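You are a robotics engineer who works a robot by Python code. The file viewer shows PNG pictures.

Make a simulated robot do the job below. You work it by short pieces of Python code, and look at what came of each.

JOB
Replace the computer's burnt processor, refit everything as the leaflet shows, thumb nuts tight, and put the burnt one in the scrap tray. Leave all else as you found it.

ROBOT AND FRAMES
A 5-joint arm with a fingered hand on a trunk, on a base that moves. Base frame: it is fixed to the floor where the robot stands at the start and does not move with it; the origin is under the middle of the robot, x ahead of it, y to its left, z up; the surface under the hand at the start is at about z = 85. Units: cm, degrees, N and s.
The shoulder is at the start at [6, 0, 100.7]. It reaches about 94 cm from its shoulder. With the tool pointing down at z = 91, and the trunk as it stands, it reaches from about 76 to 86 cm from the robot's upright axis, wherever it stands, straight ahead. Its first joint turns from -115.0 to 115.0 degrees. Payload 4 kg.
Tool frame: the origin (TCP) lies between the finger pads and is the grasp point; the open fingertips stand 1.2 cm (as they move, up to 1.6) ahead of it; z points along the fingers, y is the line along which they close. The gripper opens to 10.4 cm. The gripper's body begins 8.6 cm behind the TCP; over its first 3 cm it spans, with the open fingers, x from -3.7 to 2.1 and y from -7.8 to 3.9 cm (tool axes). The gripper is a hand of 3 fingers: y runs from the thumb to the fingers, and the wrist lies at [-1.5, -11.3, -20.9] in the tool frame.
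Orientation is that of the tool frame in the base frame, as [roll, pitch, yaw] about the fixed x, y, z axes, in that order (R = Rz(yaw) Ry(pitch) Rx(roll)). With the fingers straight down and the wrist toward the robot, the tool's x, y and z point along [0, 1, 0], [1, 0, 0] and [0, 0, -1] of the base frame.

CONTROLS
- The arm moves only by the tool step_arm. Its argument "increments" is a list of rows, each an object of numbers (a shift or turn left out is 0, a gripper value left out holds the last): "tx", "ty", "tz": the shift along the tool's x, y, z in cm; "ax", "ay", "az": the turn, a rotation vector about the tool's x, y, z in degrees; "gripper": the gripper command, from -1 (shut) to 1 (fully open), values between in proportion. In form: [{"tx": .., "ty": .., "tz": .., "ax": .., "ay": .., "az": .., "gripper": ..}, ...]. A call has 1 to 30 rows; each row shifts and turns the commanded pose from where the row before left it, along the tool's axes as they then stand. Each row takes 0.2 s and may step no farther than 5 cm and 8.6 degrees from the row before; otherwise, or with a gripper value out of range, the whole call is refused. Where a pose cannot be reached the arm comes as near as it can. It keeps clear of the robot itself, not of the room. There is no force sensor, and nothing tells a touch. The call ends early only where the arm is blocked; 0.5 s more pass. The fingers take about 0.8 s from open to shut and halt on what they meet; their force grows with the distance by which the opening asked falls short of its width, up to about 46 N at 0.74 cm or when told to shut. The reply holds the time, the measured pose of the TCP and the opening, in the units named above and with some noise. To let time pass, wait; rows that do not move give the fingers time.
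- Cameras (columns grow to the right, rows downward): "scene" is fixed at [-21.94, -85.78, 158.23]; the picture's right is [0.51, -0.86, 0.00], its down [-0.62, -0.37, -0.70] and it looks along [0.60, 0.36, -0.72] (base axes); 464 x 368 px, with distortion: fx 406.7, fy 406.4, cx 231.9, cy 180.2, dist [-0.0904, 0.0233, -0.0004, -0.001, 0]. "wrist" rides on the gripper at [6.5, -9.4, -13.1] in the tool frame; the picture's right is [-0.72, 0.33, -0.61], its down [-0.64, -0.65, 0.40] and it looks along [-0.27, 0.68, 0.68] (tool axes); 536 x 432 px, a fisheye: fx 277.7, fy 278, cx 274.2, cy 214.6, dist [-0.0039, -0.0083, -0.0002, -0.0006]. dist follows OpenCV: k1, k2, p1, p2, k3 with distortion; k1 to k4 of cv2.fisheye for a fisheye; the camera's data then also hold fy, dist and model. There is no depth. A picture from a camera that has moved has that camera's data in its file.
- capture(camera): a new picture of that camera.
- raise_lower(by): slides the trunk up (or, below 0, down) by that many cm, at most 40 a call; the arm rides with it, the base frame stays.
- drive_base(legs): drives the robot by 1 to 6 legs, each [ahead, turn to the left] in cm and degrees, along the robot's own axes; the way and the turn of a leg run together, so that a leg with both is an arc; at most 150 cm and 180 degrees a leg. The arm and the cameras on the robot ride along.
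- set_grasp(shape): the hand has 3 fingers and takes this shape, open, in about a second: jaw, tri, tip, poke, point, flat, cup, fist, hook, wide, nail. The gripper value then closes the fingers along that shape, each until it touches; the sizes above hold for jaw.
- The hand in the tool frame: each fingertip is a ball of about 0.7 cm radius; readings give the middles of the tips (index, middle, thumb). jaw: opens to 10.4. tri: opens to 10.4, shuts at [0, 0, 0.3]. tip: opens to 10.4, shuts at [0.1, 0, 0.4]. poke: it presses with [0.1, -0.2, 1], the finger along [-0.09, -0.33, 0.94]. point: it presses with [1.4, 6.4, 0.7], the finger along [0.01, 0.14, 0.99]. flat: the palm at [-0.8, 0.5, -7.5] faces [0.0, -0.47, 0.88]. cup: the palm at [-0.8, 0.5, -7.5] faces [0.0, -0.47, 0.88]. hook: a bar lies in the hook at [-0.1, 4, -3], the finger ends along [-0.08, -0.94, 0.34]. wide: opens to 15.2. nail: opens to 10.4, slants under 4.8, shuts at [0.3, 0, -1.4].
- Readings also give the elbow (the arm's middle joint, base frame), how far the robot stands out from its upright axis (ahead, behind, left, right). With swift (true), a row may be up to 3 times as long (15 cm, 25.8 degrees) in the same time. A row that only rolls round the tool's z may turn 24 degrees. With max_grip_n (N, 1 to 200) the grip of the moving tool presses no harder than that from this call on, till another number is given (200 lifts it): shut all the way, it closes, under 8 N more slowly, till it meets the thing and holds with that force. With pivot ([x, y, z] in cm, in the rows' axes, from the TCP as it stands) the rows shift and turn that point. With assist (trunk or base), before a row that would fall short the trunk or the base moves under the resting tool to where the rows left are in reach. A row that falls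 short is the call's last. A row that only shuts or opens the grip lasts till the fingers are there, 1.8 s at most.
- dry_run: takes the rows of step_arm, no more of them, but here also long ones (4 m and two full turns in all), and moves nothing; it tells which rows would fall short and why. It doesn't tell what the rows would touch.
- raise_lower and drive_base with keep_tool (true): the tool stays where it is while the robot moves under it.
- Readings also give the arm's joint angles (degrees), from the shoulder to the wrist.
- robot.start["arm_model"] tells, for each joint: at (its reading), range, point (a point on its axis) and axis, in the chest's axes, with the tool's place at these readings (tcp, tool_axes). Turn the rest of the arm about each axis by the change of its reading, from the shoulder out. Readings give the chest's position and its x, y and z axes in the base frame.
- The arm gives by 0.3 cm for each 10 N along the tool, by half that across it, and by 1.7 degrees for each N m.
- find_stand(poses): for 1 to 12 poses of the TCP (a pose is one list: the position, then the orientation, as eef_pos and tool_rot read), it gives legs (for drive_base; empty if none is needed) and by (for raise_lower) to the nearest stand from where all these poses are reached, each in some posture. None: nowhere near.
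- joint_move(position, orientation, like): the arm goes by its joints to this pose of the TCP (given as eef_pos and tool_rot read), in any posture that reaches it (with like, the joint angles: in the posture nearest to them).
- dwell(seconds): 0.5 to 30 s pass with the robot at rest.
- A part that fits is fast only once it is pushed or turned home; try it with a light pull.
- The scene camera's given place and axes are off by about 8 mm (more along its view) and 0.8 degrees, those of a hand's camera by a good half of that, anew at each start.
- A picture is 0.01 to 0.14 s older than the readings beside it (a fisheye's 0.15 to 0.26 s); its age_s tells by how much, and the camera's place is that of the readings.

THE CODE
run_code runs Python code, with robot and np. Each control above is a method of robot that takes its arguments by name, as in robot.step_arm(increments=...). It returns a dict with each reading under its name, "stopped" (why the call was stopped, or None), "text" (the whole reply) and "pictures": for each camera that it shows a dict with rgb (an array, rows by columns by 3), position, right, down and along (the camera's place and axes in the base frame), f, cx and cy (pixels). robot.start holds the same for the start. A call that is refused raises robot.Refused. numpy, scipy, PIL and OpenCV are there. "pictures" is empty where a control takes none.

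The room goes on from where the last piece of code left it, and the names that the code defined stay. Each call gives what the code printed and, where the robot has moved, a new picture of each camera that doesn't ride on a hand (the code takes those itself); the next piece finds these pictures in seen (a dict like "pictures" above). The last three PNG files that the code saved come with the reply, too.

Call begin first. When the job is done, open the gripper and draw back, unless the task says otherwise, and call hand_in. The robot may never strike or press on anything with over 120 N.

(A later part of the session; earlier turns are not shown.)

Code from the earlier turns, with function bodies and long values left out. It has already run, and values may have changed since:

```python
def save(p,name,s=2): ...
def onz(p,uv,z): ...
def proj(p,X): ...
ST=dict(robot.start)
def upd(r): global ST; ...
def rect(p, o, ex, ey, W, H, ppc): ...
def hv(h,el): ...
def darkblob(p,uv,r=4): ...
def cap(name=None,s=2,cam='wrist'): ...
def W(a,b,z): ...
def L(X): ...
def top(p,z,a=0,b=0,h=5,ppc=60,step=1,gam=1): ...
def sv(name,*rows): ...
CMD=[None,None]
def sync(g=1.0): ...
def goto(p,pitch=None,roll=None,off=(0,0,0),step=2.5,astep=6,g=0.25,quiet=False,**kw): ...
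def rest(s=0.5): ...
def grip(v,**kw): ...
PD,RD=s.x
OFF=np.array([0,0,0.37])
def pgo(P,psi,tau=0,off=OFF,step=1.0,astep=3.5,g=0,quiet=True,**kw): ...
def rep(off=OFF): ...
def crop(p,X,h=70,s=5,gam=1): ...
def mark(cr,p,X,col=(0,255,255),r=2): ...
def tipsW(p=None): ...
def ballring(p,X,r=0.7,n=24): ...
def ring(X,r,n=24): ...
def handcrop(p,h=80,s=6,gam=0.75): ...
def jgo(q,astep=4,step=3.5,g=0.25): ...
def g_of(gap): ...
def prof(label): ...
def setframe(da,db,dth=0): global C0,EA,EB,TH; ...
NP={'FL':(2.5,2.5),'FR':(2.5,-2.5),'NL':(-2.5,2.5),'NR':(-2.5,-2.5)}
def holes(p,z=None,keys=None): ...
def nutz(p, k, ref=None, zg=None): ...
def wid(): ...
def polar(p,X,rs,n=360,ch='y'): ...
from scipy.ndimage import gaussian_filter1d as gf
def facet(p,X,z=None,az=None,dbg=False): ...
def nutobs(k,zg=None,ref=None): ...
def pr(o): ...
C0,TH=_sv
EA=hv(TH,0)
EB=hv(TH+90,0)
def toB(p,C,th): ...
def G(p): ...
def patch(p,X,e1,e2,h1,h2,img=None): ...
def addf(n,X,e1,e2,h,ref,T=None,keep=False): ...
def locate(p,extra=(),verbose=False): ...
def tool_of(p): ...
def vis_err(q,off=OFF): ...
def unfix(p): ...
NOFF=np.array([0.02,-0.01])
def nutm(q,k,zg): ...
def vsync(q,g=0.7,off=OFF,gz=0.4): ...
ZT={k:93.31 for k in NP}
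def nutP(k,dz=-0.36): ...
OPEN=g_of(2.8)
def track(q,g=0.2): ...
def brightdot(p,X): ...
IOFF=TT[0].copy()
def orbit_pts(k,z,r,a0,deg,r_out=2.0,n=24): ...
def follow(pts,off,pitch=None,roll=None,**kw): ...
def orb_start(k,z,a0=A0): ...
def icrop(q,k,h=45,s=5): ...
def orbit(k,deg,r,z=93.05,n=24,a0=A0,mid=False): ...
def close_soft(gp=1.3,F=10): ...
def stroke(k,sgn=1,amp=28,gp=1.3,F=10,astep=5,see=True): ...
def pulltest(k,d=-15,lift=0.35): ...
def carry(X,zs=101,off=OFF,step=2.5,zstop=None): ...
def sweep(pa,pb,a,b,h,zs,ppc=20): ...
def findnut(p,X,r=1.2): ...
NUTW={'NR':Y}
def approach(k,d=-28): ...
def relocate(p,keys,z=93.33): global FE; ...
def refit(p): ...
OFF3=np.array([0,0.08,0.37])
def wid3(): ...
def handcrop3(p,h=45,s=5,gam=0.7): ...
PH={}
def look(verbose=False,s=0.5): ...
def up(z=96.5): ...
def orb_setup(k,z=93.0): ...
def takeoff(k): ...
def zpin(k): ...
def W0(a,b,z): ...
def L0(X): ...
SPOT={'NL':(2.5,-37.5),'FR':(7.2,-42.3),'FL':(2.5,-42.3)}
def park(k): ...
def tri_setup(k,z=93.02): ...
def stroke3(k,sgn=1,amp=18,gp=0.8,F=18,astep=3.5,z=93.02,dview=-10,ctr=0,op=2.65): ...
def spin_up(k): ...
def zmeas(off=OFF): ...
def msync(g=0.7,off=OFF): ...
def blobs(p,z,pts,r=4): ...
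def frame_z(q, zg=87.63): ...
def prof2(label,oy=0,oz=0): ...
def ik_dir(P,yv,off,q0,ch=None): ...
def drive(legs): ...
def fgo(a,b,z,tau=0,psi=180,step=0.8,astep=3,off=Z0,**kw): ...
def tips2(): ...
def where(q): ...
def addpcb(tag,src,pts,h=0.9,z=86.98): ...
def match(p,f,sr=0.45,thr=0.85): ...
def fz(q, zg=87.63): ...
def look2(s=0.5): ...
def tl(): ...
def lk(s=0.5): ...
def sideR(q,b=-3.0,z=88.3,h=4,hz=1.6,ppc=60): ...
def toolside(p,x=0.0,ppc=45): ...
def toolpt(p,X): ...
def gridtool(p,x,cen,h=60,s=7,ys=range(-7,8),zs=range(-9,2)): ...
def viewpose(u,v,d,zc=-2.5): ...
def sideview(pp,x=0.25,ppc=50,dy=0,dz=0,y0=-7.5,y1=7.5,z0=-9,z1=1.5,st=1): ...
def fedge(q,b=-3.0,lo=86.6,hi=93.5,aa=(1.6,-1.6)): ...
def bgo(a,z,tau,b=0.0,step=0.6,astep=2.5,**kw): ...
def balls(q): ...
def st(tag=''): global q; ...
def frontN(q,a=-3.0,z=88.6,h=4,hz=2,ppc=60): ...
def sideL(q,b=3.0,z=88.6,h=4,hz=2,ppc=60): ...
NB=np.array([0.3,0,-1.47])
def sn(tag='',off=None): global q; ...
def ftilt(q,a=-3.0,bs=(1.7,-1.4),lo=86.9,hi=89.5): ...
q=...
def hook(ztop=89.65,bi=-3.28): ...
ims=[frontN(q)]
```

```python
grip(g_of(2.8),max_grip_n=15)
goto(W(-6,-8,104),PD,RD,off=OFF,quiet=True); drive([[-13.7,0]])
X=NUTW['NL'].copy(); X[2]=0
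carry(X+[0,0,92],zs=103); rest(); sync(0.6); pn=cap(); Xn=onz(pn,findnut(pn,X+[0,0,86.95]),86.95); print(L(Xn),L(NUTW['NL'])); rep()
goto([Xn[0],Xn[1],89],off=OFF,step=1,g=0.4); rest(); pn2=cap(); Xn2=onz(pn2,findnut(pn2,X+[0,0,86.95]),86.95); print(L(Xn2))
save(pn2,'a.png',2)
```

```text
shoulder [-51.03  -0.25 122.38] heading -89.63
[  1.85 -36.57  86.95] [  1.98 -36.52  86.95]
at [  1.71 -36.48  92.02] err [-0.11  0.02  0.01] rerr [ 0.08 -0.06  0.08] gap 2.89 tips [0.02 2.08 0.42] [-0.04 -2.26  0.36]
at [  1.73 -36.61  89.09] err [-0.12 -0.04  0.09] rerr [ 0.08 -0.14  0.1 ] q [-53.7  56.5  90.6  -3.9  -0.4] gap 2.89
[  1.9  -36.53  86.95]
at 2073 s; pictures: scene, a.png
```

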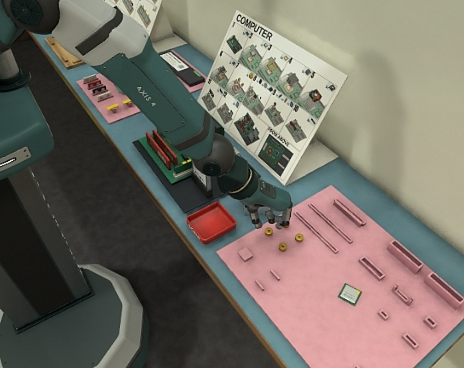

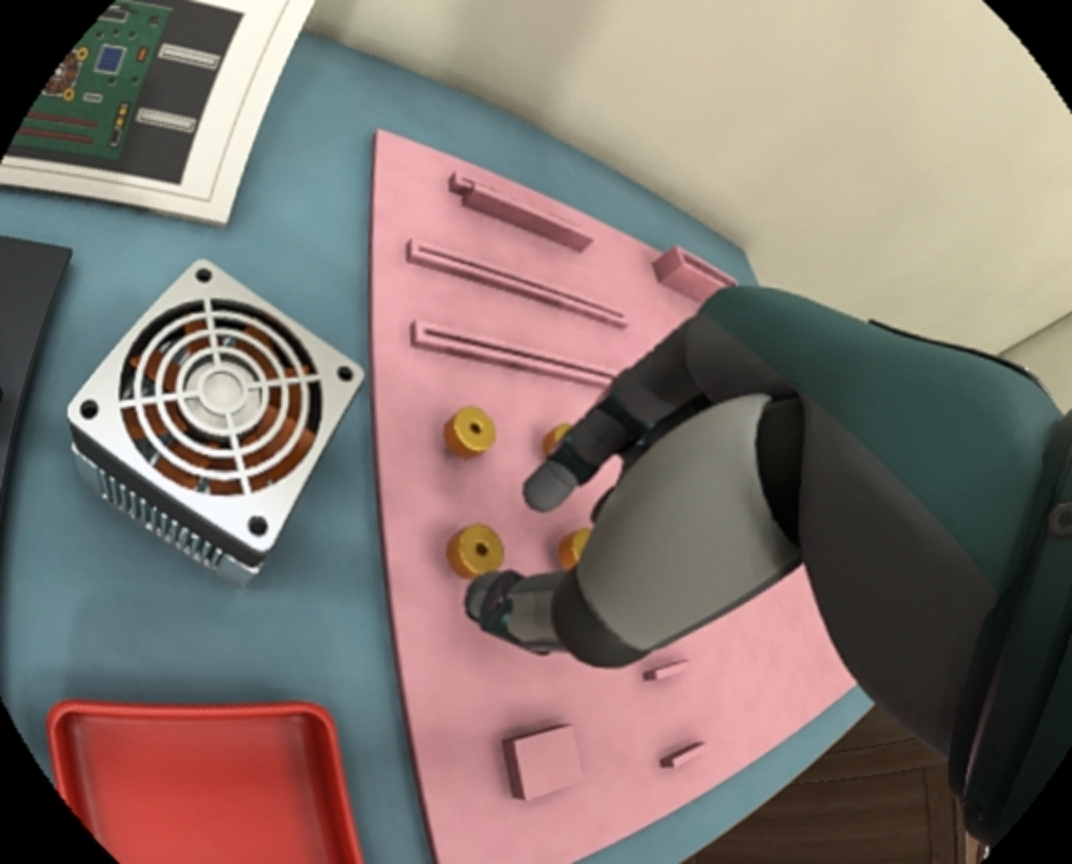

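```python
Xn=0.5*(Xn+Xn2)
goto([Xn[0],Xn[1],87.4],off=OFF,step=0.8,g=0.3); goto([Xn[0],Xn[1],86.62],off=OFF,step=0.4,g=0)
print(close_soft(1.3,6)); rest(); pg=cap()
goto([Xn[0],Xn[1],89],off=OFF,step=0.8,g=0); rest(); ph=cap(); print(wid())
carry(W(2.3,-4.0,96),zs=102); q=look(True); print(vsync(q,0.8),wid())
def held_nut(p,dz=0.33):
    a,R=tool_of(p); X=a+R@OFF+[0,0,dz]; uv=darkblob(p,proj(p,X)[0],4); Y=onz(p,uv,X[2]); return L(Y)-L(X)
print(held_nut(pg),held_nut(ph),held_nut(q))
sv('a.png',[handcrop(pg,60,4)[0],handcrop(ph,60,4)[0],handcrop(q,60,4)[0]])
```

```text
at [  1.87 -36.79  87.14] err [-0.   -0.24 -0.26] rerr [ 0.15 -0.12  0.15] q [-53.6  58.9  89.1  -4.7  -0.5] gap 2.89
at [  2.03 -36.55  86.65] err [ 0.15 -0.    0.03] rerr [ 0.   -0.   -0.03] q [-53.8  59.8  88.8  -5.4  -0.3] gap 2.89
1.47
at [  1.95 -36.62  89.02] err [ 0.07 -0.07  0.02] rerr [ 0.   -0.   -0.03] q [-53.8  56.5  90.4  -3.7  -0.4] gap 1.71
1.47
corr [ 0.13 -0.12 -0.08 -0.01] n 28
[-0.17  0.1  -0.07] 1.4
[-0.09  0.15  0.  ] [-0.1   0.15  0.  ] [-0.13  0.13  0.  ]
at 2086 s; pictures: scene, a.png
```

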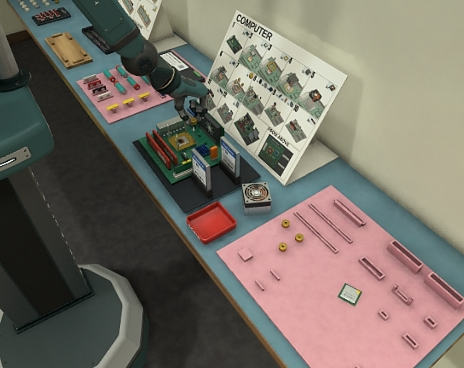

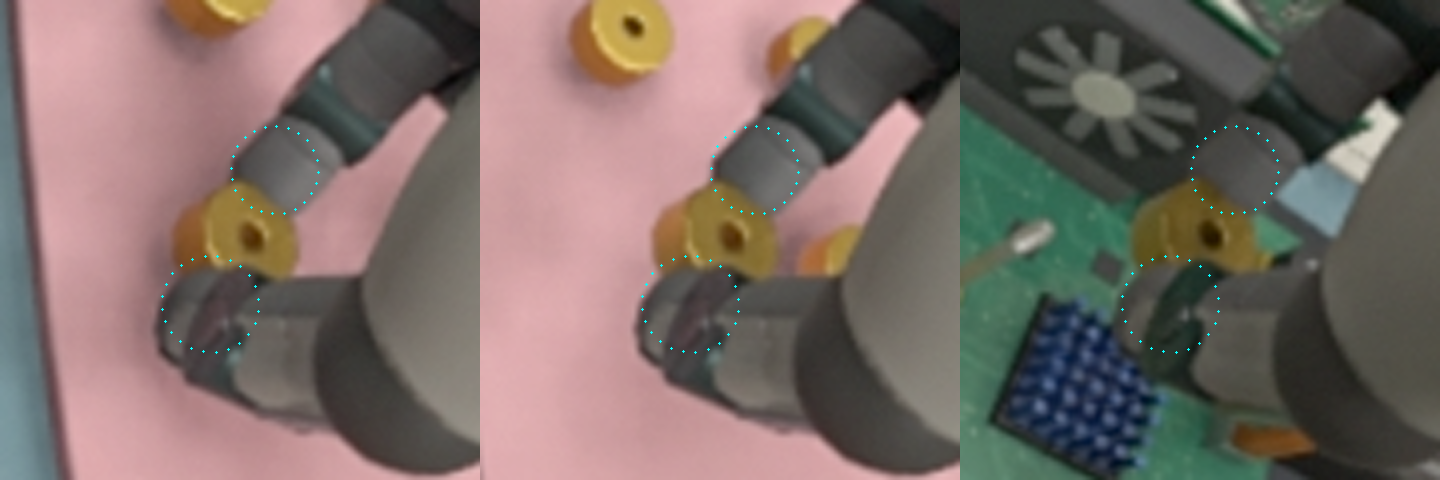

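```python
sv('a.png',[top(q,87.0,2,-3.5,4.5,90,gam=0.7),top(q,87.62,2,-3.5,4.5,90,gam=0.7)])
```

```text
at 2086 s; pictures: a.png
```

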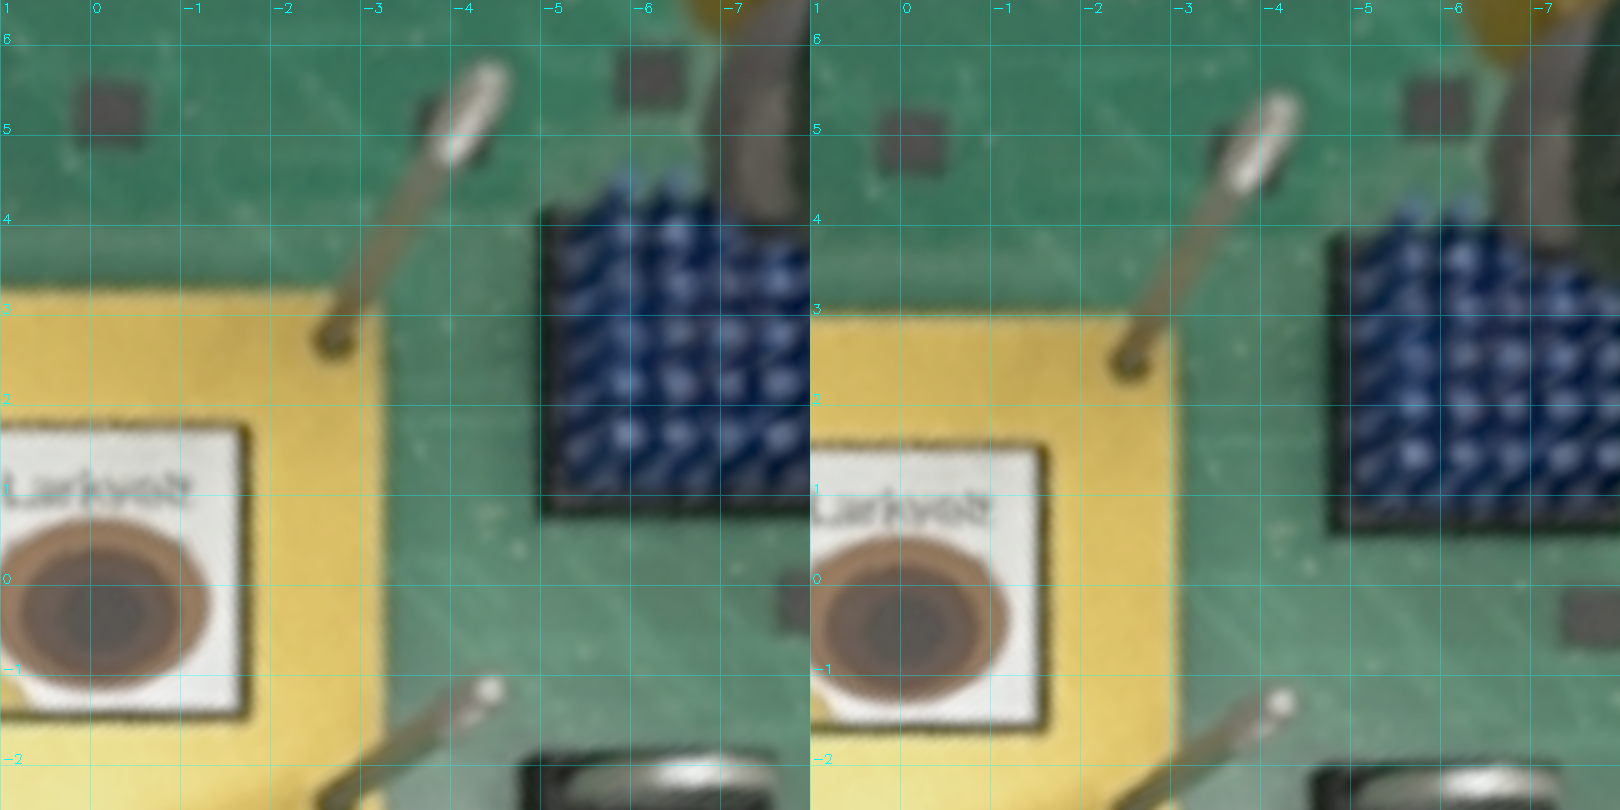

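```python
def gto(a,b,z,step=0.6,off=OFF): return goto(W(a,b,z),PD,RD,off=off,step=step,g=0,quiet=True)
gto(2.45,-4.22,91,1.0); q=look(); print(vsync(q,0.7),held_nut(q))
gto(2.45,-4.22,89.0,0.6); q=look(); print(vsync(q,0.6),held_nut(q))
gto(2.45,-4.22,88.32,0.3); gto(2.45,-4.03,88.32,0.1); q=look(); print(vis_err(q),held_nut(q))
gto(2.45,-4.03,87.88,0.15); q=look(); print(vis_err(q),held_nut(q),wid()); c1=handcrop(q,70,4)[0]
grip(g_of(2.0),max_grip_n=6); grip(g_of(2.45)); gto(2.4,-4.03,89.5,0.5); gto(1.5,-3.5,95,1.2); q=look()
sv('a.png',[c1,handcrop(q,70,4)[0]]); sv('b.png',[top(q,88.18,2,-3.5,4.5,70,gam=0.7)])
```

```text
[-0.06 -0.11  0.09] [-0.14  0.12  0.  ]
[ 0.11  0.01 -0.02] [-0.12  0.14  0.  ]
[0.03 0.01 0.12] [-0.12  0.14  0.  ]
[ 0.04 -0.08  0.13] [-0.11  0.1   0.  ] 1.4
at 2098 s; pictures: scene, a.png, b.png
```

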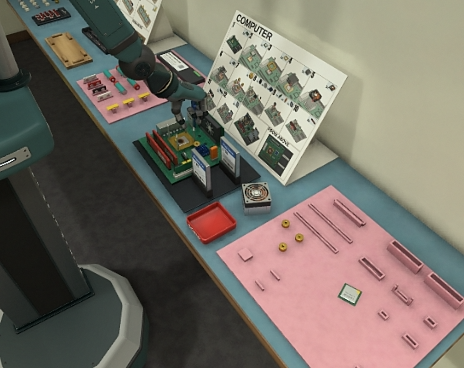

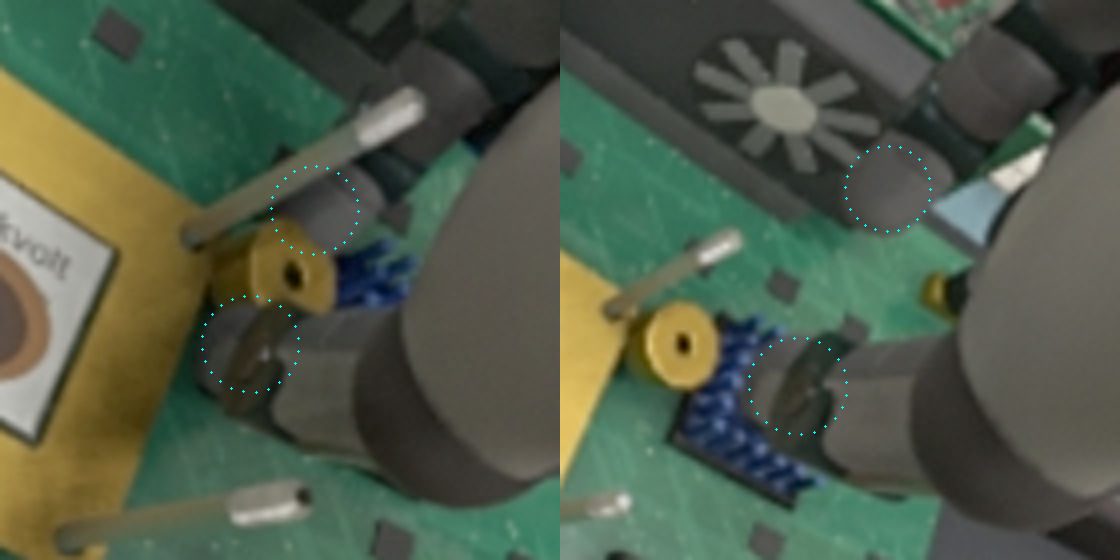

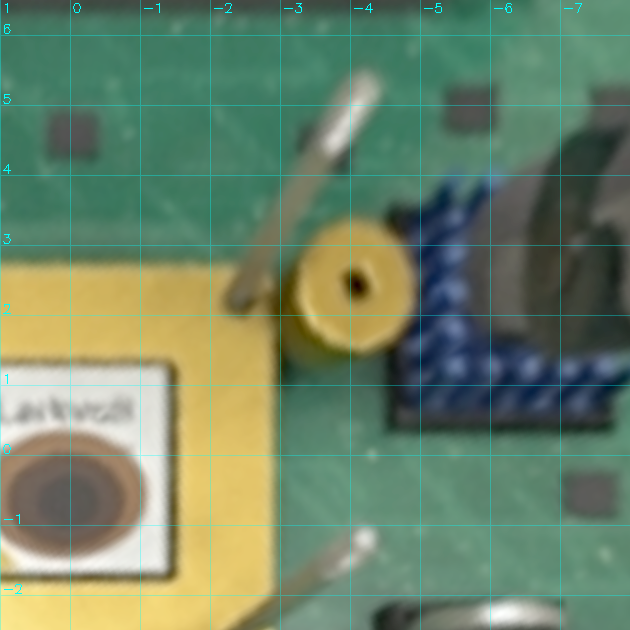

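```python
def nutpos(q,a,b,z=88.18):
    uv=findnut(q,W(a,b,z)); return np.round(L(onz(q,uv,z))[:2],2)
print(nutpos(q,2.4,-4.05))
gto(0,-4,100,1.5); grip(1.0,max_grip_n=30); rest(); IB=np.array(ST['fingertips'][0]); print(IB)
pgo(W(0.45,-4.15,98),0,17,off=IB,step=1.5); q=look(); vsync(q,0.7,IB)
pgo(W(0.45,-4.15,90),0,17,off=IB,step=1.0); q=look(); print(vsync(q,0.7,IB),balls(q))
pgo(W(0.45,-4.15,88.05),0,17,off=IB,step=0.5); q=look(); print(vsync(q,0.5,IB),balls(q))
pgo(W(1.4,-4.15,88.05),0,17,off=IB,step=0.2); q=look(); print(vis_err(q,IB),balls(q),nutpos(q,3,-4.0))
sv('a.png',[crop(q,W(2,-3.5,88),70,5,0.6)[0]])
```

```text
[ 2.42 -4.09]
[0.07 5.48 0.34]
[-0.09 -0.14  0.03] (array([ 0.36, -4.29, 90.03]), array([-10.51,  -4.35,  93.47]))
[0.07 0.08 0.1 ] (array([ 0.52, -4.07, 88.15]), array([-10.35,  -4.14,  91.6 ]))
[ 0.08 -0.08 -0.1 ] (array([ 1.48, -4.23, 87.95]), array([-9.38, -4.3 , 91.4 ])) [ 2.18 -2.43]
at 2109 s; pictures: scene, a.png
```

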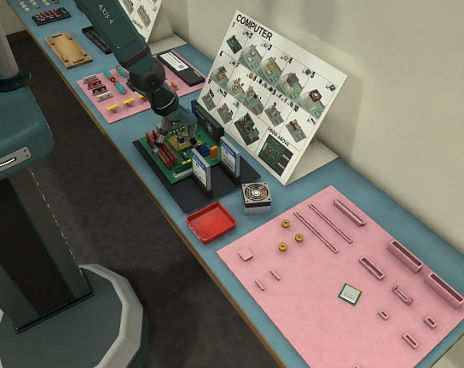

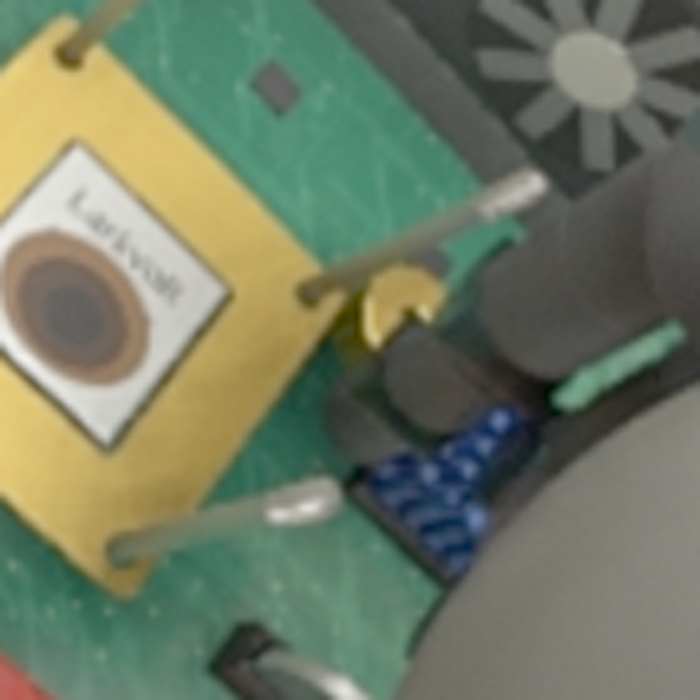

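```python
pgo(W(1.8,-4.1,88.1),0,17,off=IB,step=0.15); pgo(W(1.3,-4.1,88.3),0,17,off=IB,step=0.3); pgo(W(0.5,-4.1,96),0,17,off=IB,step=1.2); q=look()
def nutpos(q,a,b,z=88.18):
    uv=darkblob(q,proj(q,W(a,b,z))[0],5); return np.round(L(onz(q,uv,z))[:2],2)
print(nutpos(q,3.55,-3.95)); sv('b.png',[top(q,88.18,3,-3.5,3.5,90,gam=0.7)])
```

```text
[ 3.35 -3.88]
at 2113 s; pictures: scene, b.png
```

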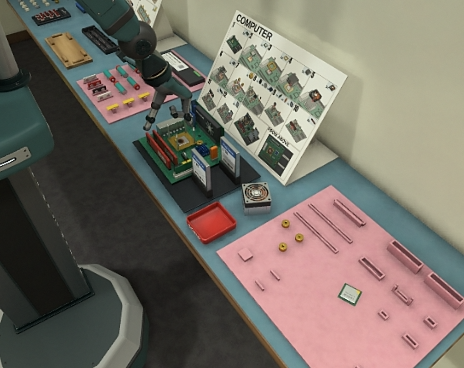

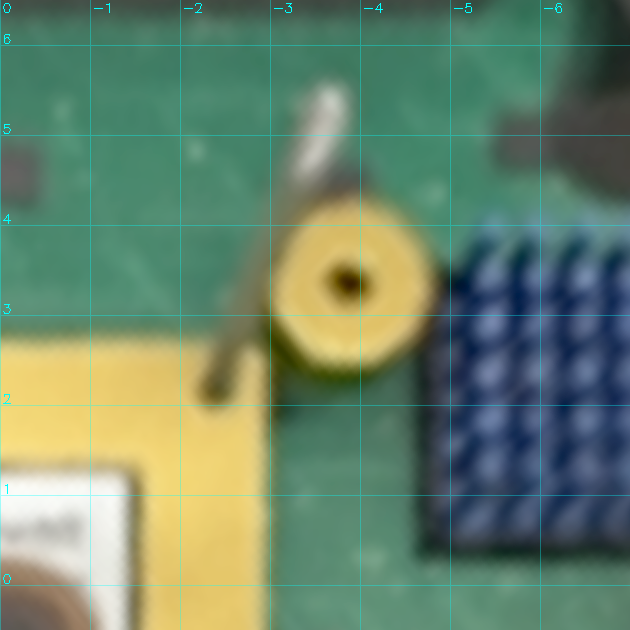

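```python
grip(g_of(7.3),max_grip_n=15); rest(); ft=np.array(ST['fingertips']); print(ft)
TB=ft[2].copy(); PSI=-21.4
pgo(W(-3.1,-1.45,97),PSI,0,off=TB,step=1.5); q=look(); vsync(q,0.7,TB)
pgo(W(-3.1,-1.45,91),PSI,0,off=TB,step=1.0); q=look(); print(vsync(q,0.7,TB),balls(q))
pgo(W(-3.1,-1.45,88.7),PSI,0,off=TB,step=0.6); q=look(); print(vsync(q,0.6,TB),balls(q),frame_z(q)); c0=crop(q,W(0.5,-1,88),90,4,0.6)[0]
for z in(88.25,88.05):
    pgo(W(-3.1,-1.45,z),PSI,0,off=TB,step=0.15); q=look(); print(z,vis_err(q,TB),balls(q),frame_z(q))
sv('a.png',[c0,crop(q,W(0.5,-1,88),90,4,0.6)[0]])
```

```text
[[ 0.05  4.33  0.39]
 [-0.87 -0.34 -4.66]
 [-0.01 -4.44  0.38]]
[ 0.18 -0.13  0.03] (array([ 5.27, -4.72, 91.01]), array([-2.92, -1.58, 91.03]))
[-0.    0.06  0.06] (array([ 5.09, -4.51, 88.77]), array([-3.1 , -1.39, 88.76])) 87.59
88.25 [0.04 0.02 0.1 ] (array([ 5.14, -4.55, 88.36]), array([-3.06, -1.43, 88.35])) 87.59
88.05 [-0.07  0.01  0.03] (array([ 5.03, -4.56, 88.1 ]), array([-3.16, -1.5 , 88.27])) 87.93
at 2125 s; pictures: scene, a.png
```

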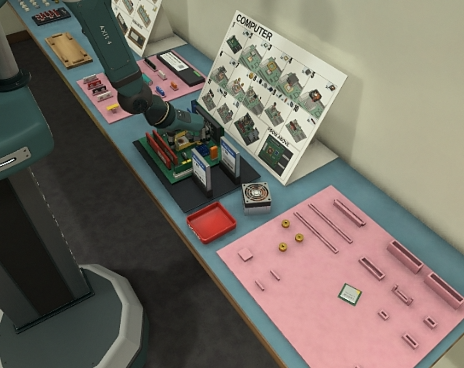

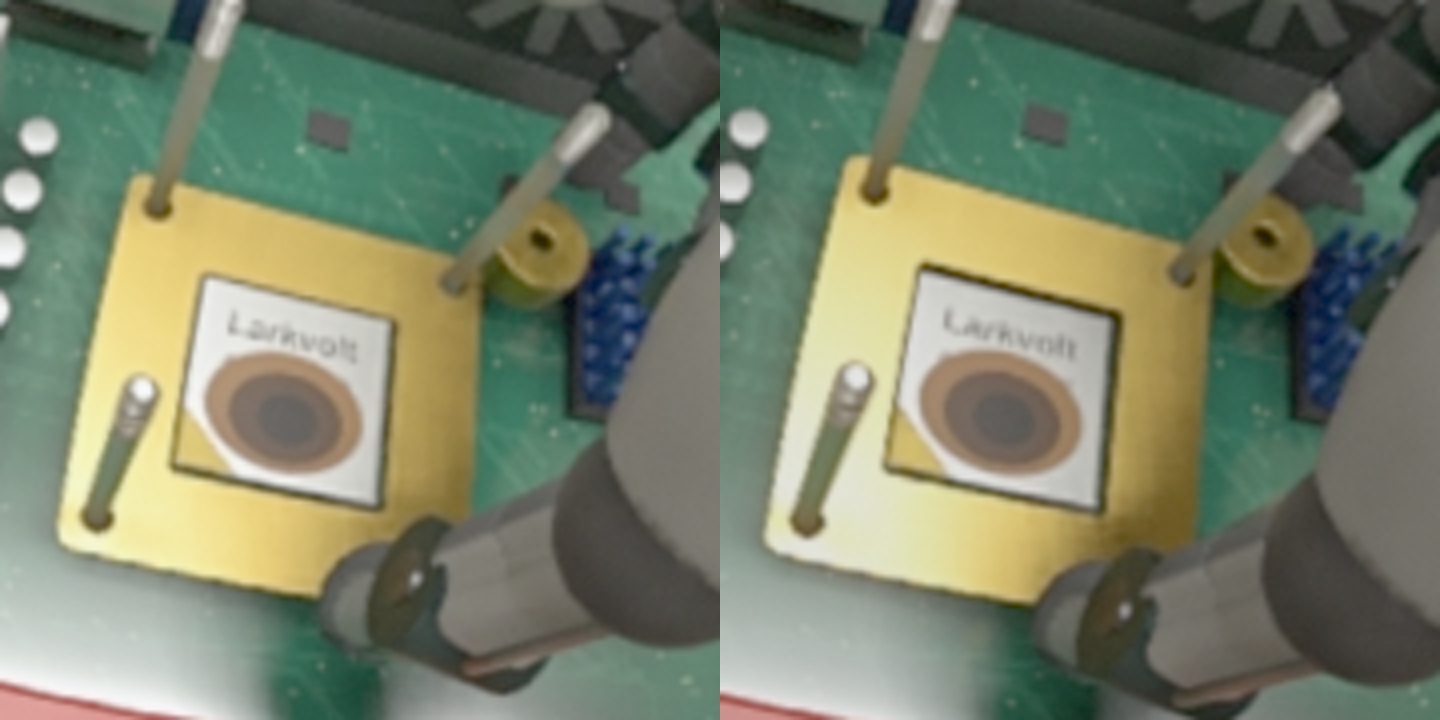

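```python
for z,t_ in((87.9,-0.7),(87.78,-1.4),(87.66,-2.0)):
    pgo(W(-3.08,-1.45,z),PSI,t_,off=TB,step=0.15); q=look(); fz=frame_z(q); print(z,vis_err(q,TB),balls(q),fz)
    if fz>88.55: break
sv('a.png',[crop(q,W(0.5,-1,88),90,4,0.6)[0]])
```

```text
87.9 [-0.08  0.09  0.09] (array([ 5.03, -4.5 , 88.06]), array([-3.29, -1.35, 88.06])) 88.39
87.78 [-0.2   0.11  0.04] (array([ 4.9 , -4.48, 88.07]), array([-3.27, -1.31, 87.93])) 88.62
at 2127 s; pictures: scene, a.png
```

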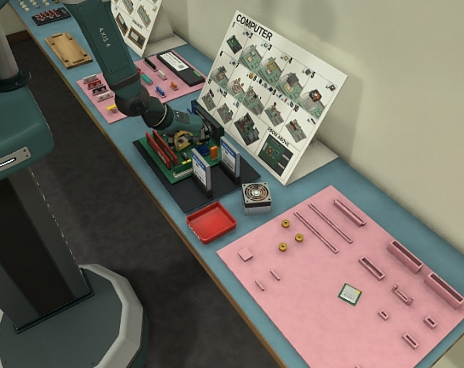

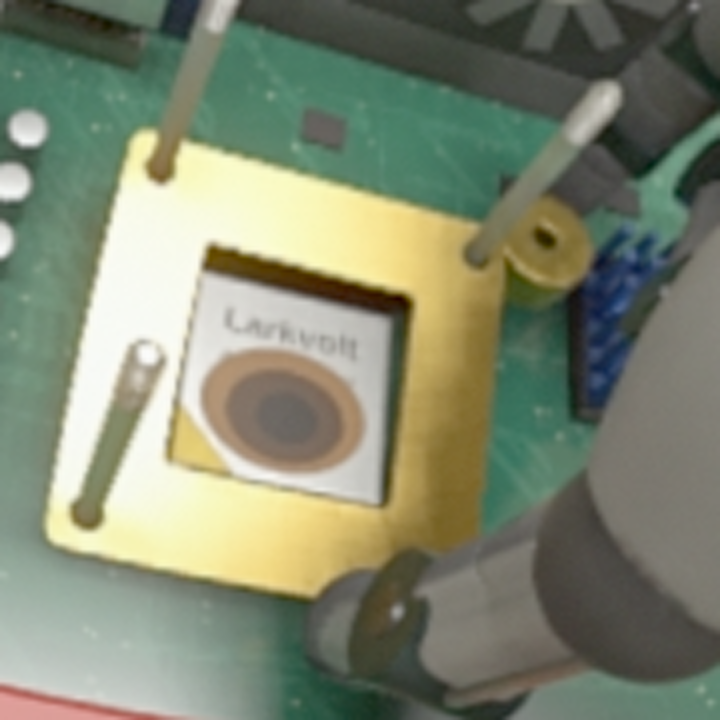

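```python
dv=hv(TH+PSI,0); P0=W(-3.08,-1.45,87.78); cs=[]
for gp_,sh in((6.85,0.0),(6.4,0.25),(5.95,0.5)):
    pgo(P0-dv*sh,PSI,-1.4,off=TB,step=0.3,grip=g_of(gp_),max_grip_n=7); q=look(); print(gp_,vis_err(q,TB),balls(q),frame_z(q),nutpos(q,3.35-0.93*(sh*2+0.15),-3.88+0.37*(sh*2+0.15))); cs.append(crop(q,W(2.5,-3,88),45,5,0.6)[0])
sv('a.png',cs)
```

```text
6.85 [-0.2   0.12  0.04] (array([ 4.65, -4.36, 88.09]), array([-3.28, -1.34, 88.01])) 88.64 [ 3.77 -4.08]
6.4 [-0.12  0.04  0.15] (array([ 4.35, -4.3 , 88.13]), array([-3.13, -1.38, 87.95])) 88.64 [ 2.57 -3.62]
5.95 [-0.03  0.    0.16] (array([ 4.13, -4.26, 88.17]), array([-2.97, -1.49, 88.08])) 88.65 [ 2.19 -3.61]
at 2131 s; pictures: scene, a.png
```

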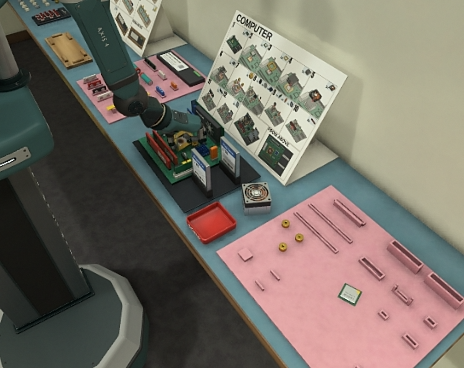

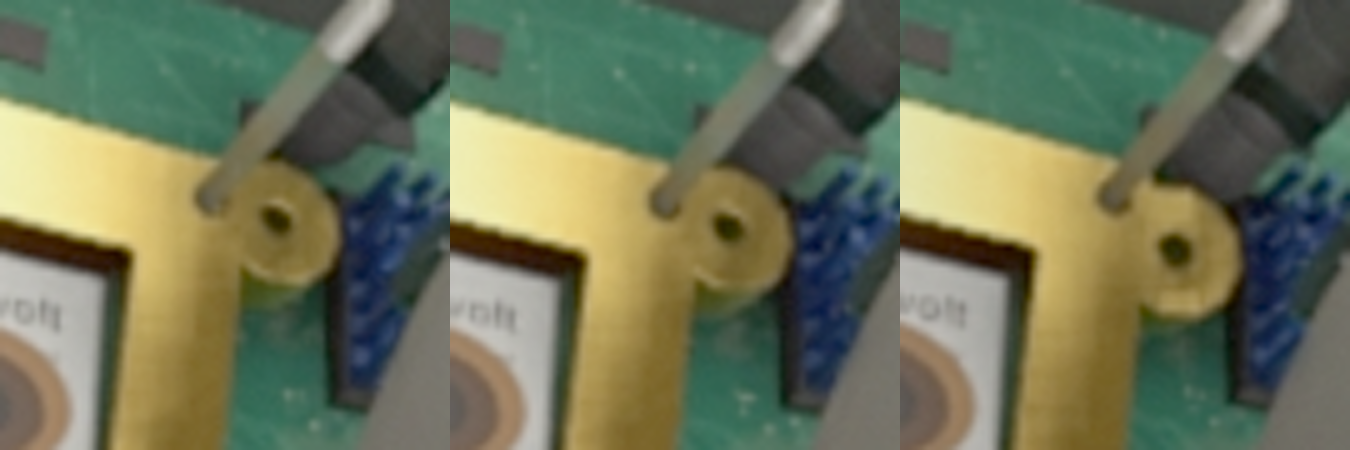

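```python
pgo(P0-dv*0.15,PSI,-1.4,off=TB,step=0.4,grip=g_of(6.8),max_grip_n=15); q=look(); print(balls(q),frame_z(q),nutpos(q,2.6,-3.6)); cs=[crop(q,W(2.5,-3,88),45,5,0.6)[0]]
pgo(P0-dv*0.1+[0,0,1.0],PSI,-1.4,off=TB,step=0.15); q=look(); print(balls(q),frame_z(q),nutpos(q,2.6,-3.6),ftilt(q)); cs.append(crop(q,W(2.5,-3,88),45,5,0.6)[0])
pgo(W(-3,-1.5,96),PSI,0,off=TB,step=1.2); pgo(W(-3,-1.5,96),0,0,off=TB); q=look(); print(frame_z(q),nutpos(q,2.6,-3.6),ftilt(q))
sv('a.png',cs); sv('b.png',[crop(q,W(0,-1,88),70,6,0.7)[0]]); sv('c.png',[frontN(q)])
```

```text
(array([ 4.61, -4.34, 88.09]), array([-3.24, -1.38, 87.92])) 88.65 [ 2.18 -3.62]
(array([ 4.71, -4.42, 89.07]), array([-3.04, -1.45, 88.9 ])) 87.99 [ 2.31 -3.63] (array([87.81, 87.03]), np.float64(-14.1))
87.87 [ 2.33 -3.6 ] (array([87.91, 88.39]), np.float64(8.8))
at 2138 s; pictures: scene, a.png, b.png, c.png
```

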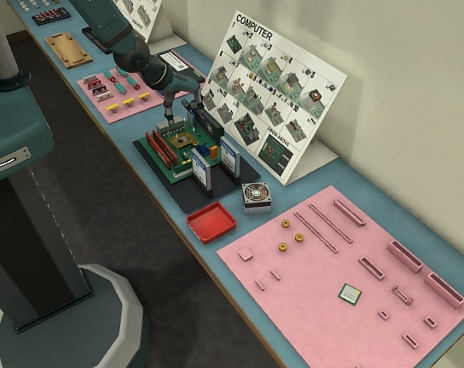

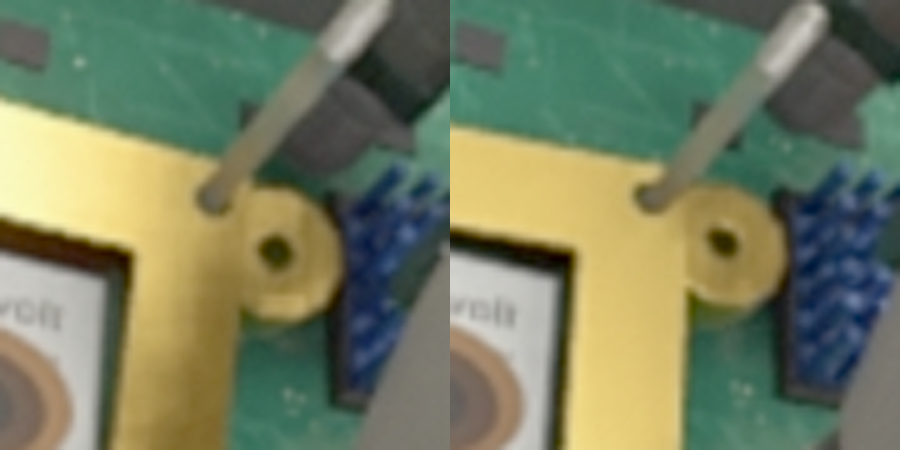

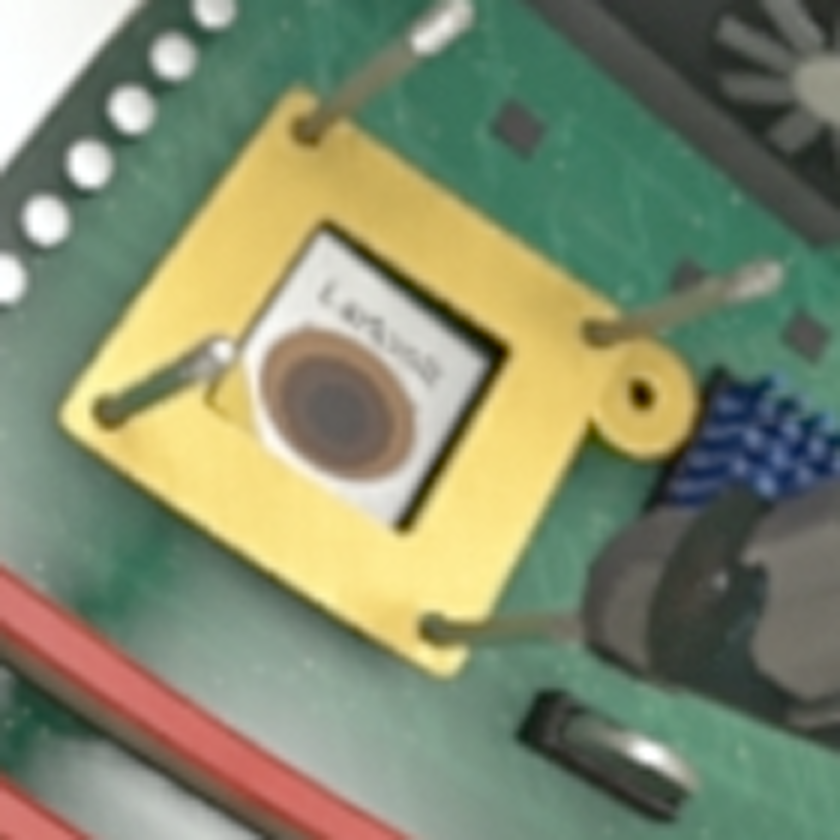

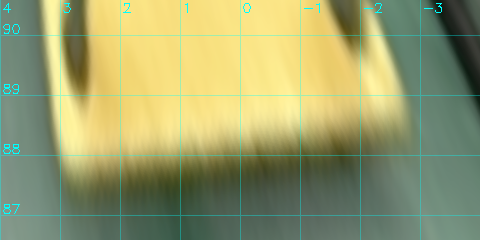

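```python
pgo(W(0.2,-0.9,99),0,0,step=1.5); upd(robot.set_grasp(shape='tri')); grip(g_of(6.25),max_grip_n=15); rest(); print(ST['fingertips'])
pgo(W(0.2,-0.9,94),0,0,step=1.2); q=look(); print(vsync(q,0.8),balls(q))
pgo(W(0.2,-0.9,89.2),0,0,step=0.8); q=look(); print(vsync(q,0.6),balls(q),ftilt(q))
pgo(W(0.2,-0.9,87.78),0,-0.5,step=0.25); q=look(); print(vis_err(q),balls(q),ftilt(q),frame_z(q),ST['fingertips'])
sv('b.png',[crop(q,W(0,-1,88),90,5,0.7)[0]]); sv('c.png',[frontN(q)])
```

```text
[[0.75, 3.78, 0.41], [-0.98, 3.89, 0.41], [0.01, -3.91, 0.35]]
[-0.03  0.06 -0.08] (array([ 3.94, -0.08, 93.85]), array([-3.74, -0.84, 93.95]))
[-0.01  0.17 -0.03] (array([ 3.97,  0.02, 89.13]), array([-3.72, -0.72, 89.18])) (array([87.83, 88.85]), np.float64(18.2))
[-0.07  0.05  0.06] (array([ 3.91, -0.1 , 87.81]), array([-3.76, -0.98, 87.89])) (array([87.81, 87.61]), np.float64(-3.7)) 87.82 [[0.75, 3.78, 0.41], [-0.98, 3.89, 0.41], [-0.12, -3.89, 0.29]]
at 2149 s; pictures: scene, b.png, c.png
```

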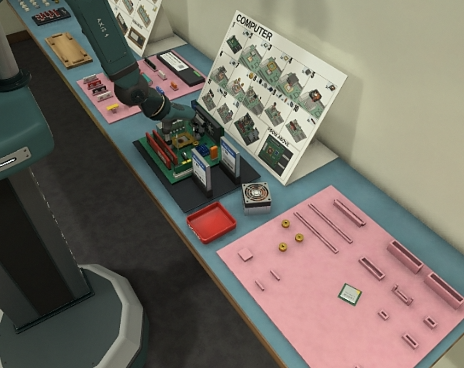

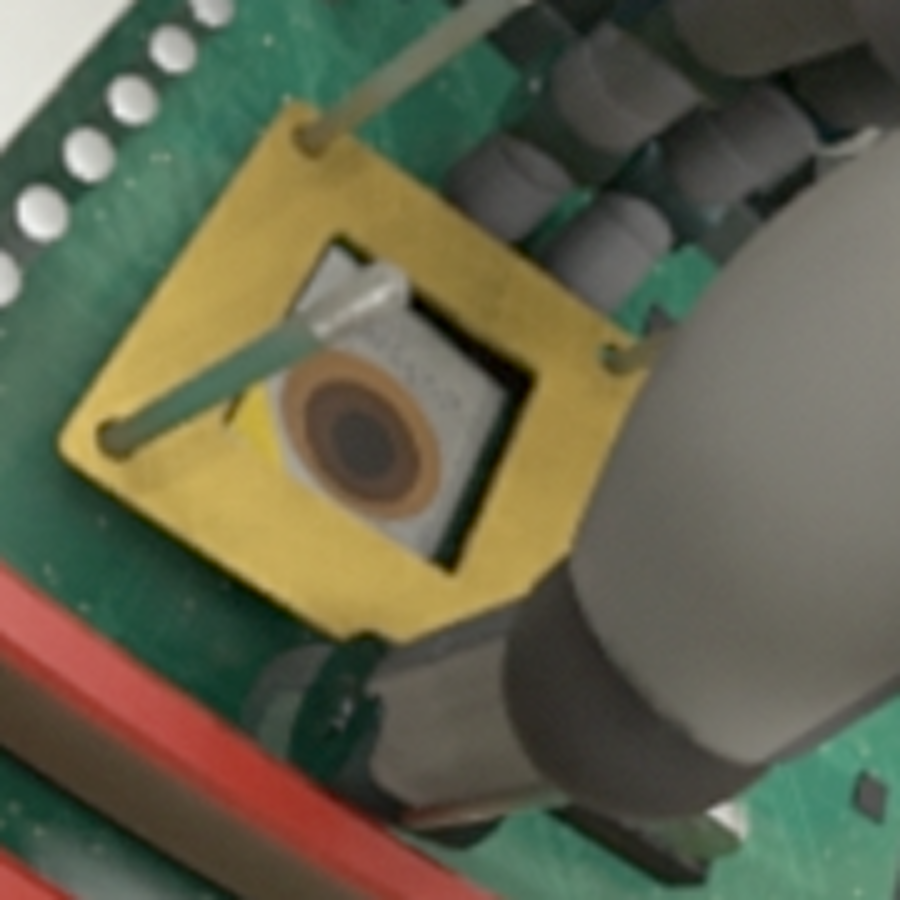

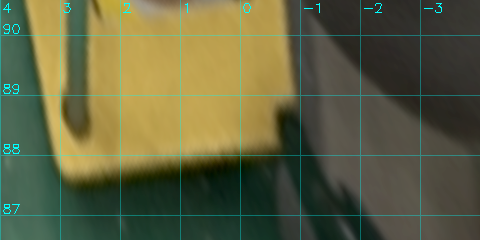

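```python
def fs(tag=''):
    global q
    q=look(); ft=np.array(ST['fingertips']); print(tag,'t',ST['time'],'err',vis_err(q),'hand z %.2f'%L(tool_of(q)[0]+tool_of(q)[1]@OFF)[2],'far',frame_z(q),'near',ftilt(q,bs=(2.2,0.2),lo=max(86.9,L(CMD[0])[2]-2),hi=L(CMD[0])[2]+2),'y',ft[:,1],'w',wid3(),'corr',q['corr'][:2]); return q
grip(g_of(4.9),max_grip_n=8); fs('closed'); ims=[frontN(q)]
rest(2); fs('wait'); ims.append(frontN(q))
sv('c.png',ims); sv('b.png',[crop(q,W(0,-1,88),90,5,0.7)[0]])
```

```text
closed t 2150.4 err [-0.26  0.03  0.04] hand z 87.82 far 87.88 near (array([87.74, 87.94]), np.float64(5.7)) y [ 3.31  2.89 -3.4 ] w 5.1 corr [ 0.12 -0.08]
wait t 2152.9 err [-0.24  0.01  0.04] hand z 87.82 far 87.9 near (array([87.74, 87.96]), np.float64(6.3)) y [ 3.29  2.84 -3.4 ] w 5.06 corr [ 0.11 -0.1 ]
at 2153 s; pictures: scene, c.png, b.png
```

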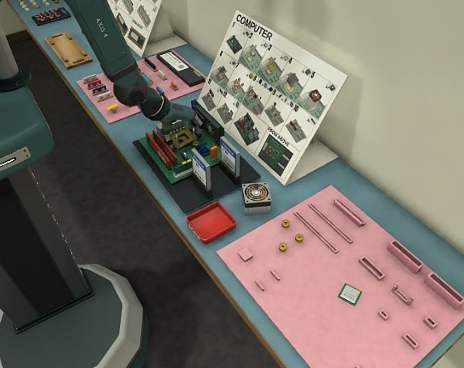

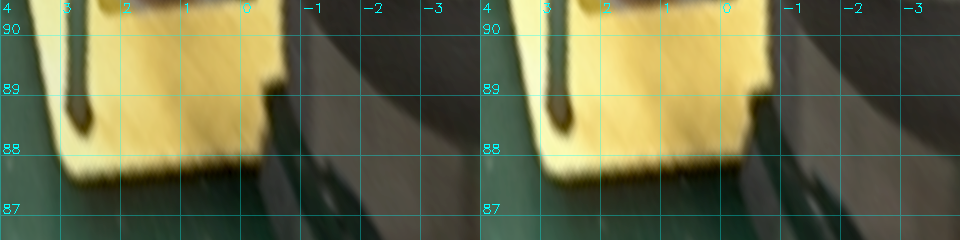

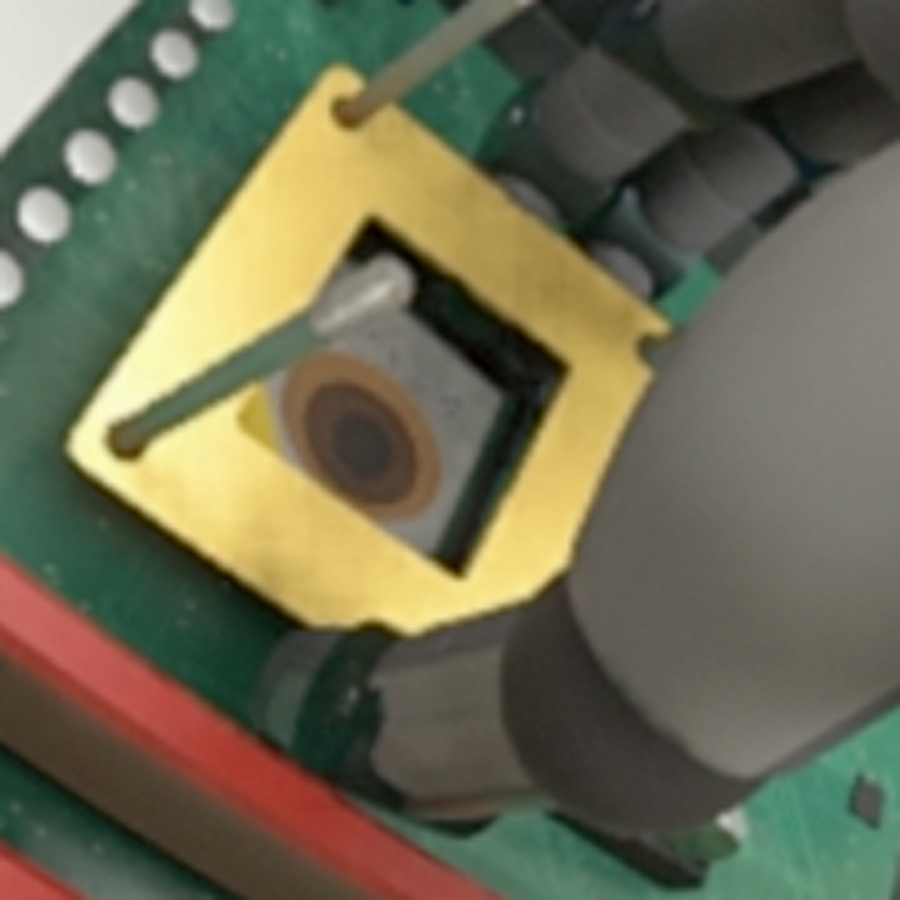

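```python
def frame_pose(q):
    # holes of the frame on the studs: heights from near edge (left part) and far edge
    out={}
    for nm,a,bs in(('near',-3.0,(2.0,0.6)),):
        out[nm]=ftilt(q,a,bs,lo=max(86.9,L(CMD[0])[2]-2),hi=L(CMD[0])[2]+2)[0]
    zs=[]
    for b in(1.6,0.2):
        A=rect(q,W(5.5,b+0.2,87.63),-EB,-EA,0.4,3.2,60).astype(float); y=(A[...,0]-0.6*A[...,2]).mean(1); g=np.gradient(gf(y,2)); zs.append(g.argmax())
    return out
def sideFar(q,z=88.6): return frontN(q,a=3.0,z=z)
pgo(W(0.0,-0.9,87.8),0,-0.5,step=0.1); fs('relieved'); ims=[frontN(q),sideFar(q)]
pgo(W(0.0,-0.9,88.35),0,-0.5,step=0.14); fs('lift'); ims+=[frontN(q),sideFar(q)]
sv('c.png',ims[:2],ims[2:]); sv('b.png',[crop(q,W(0,-1,88),90,5,0.7)[0]])
```

```text
relieved t 2154.3 err [-0.11 -0.02  0.04] hand z 87.84 far 87.9 near (array([87.74, 87.94]), np.float64(5.7)) y [ 3.31  2.96 -3.34] w 5.07 corr [ 0.04 -0.04]
lift t 2156.1 err [-0.18 -0.08 -0.09] hand z 88.26 far 88.27 near (array([87.95, 88.15]), np.float64(5.7)) y [ 3.34  3.1  -3.27] w 5.09 corr [ 0.03 -0.13]
at 2156 s; pictures: scene, c.png, b.png
```

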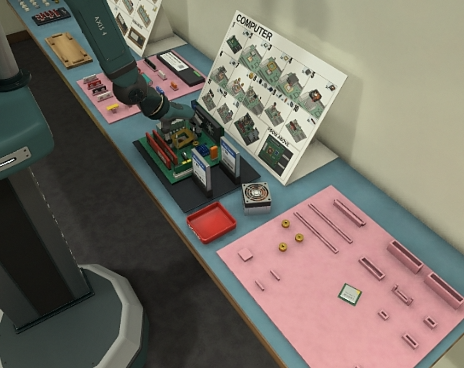

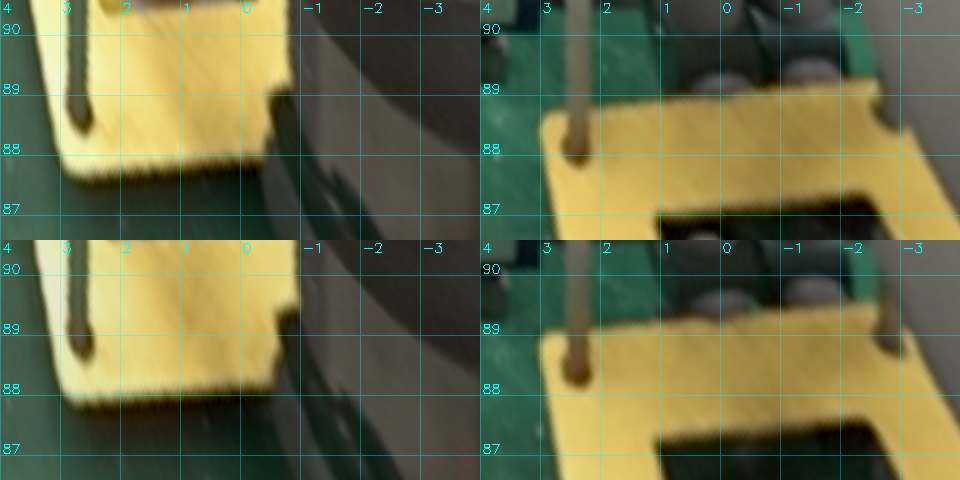

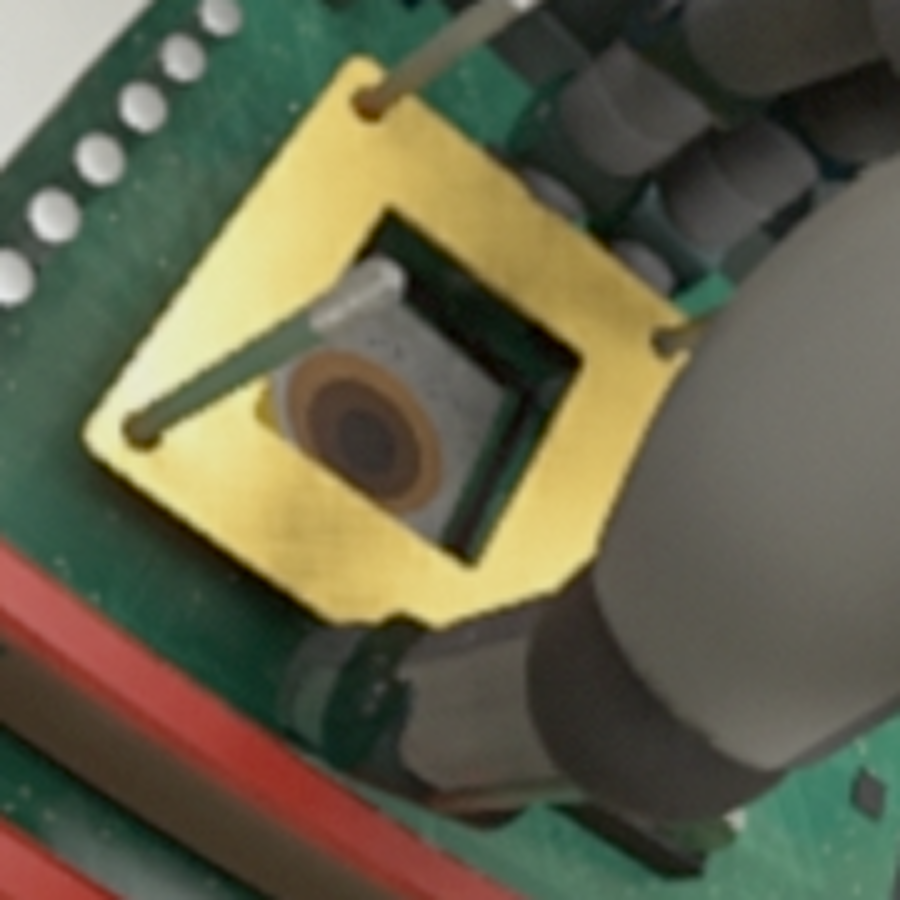

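```python
TB=np.array([0,-3.3,0.33]); Pt=L(CMD[0]+CMD[1]@TB); print(Pt)
pgo(W(Pt[0]-0.08,-0.93,87.8),0,-4.8,off=TB,step=0.15,astep=1.2); fs('thumb down'); print(balls(q)); ims=[frontN(q),sideFar(q)]
sv('c.png',ims); sv('b.png',[crop(q,W(0,-1,88),90,5,0.7)[0]])
```

```text
[-3.3  -0.9  88.36]
thumb down t 2157.9 err [ 0.   -0.08  0.08] hand z 88.11 far 88.38 near (array([87.95, 88.13]), np.float64(5.1)) y [ 3.3   2.99 -3.27] w 5.02 corr [-0.08 -0.14]
(array([ 3.21, -0.07, 88.29]), array([-3.35, -0.97, 87.89]))
at 2158 s; pictures: scene, c.png, b.png
```

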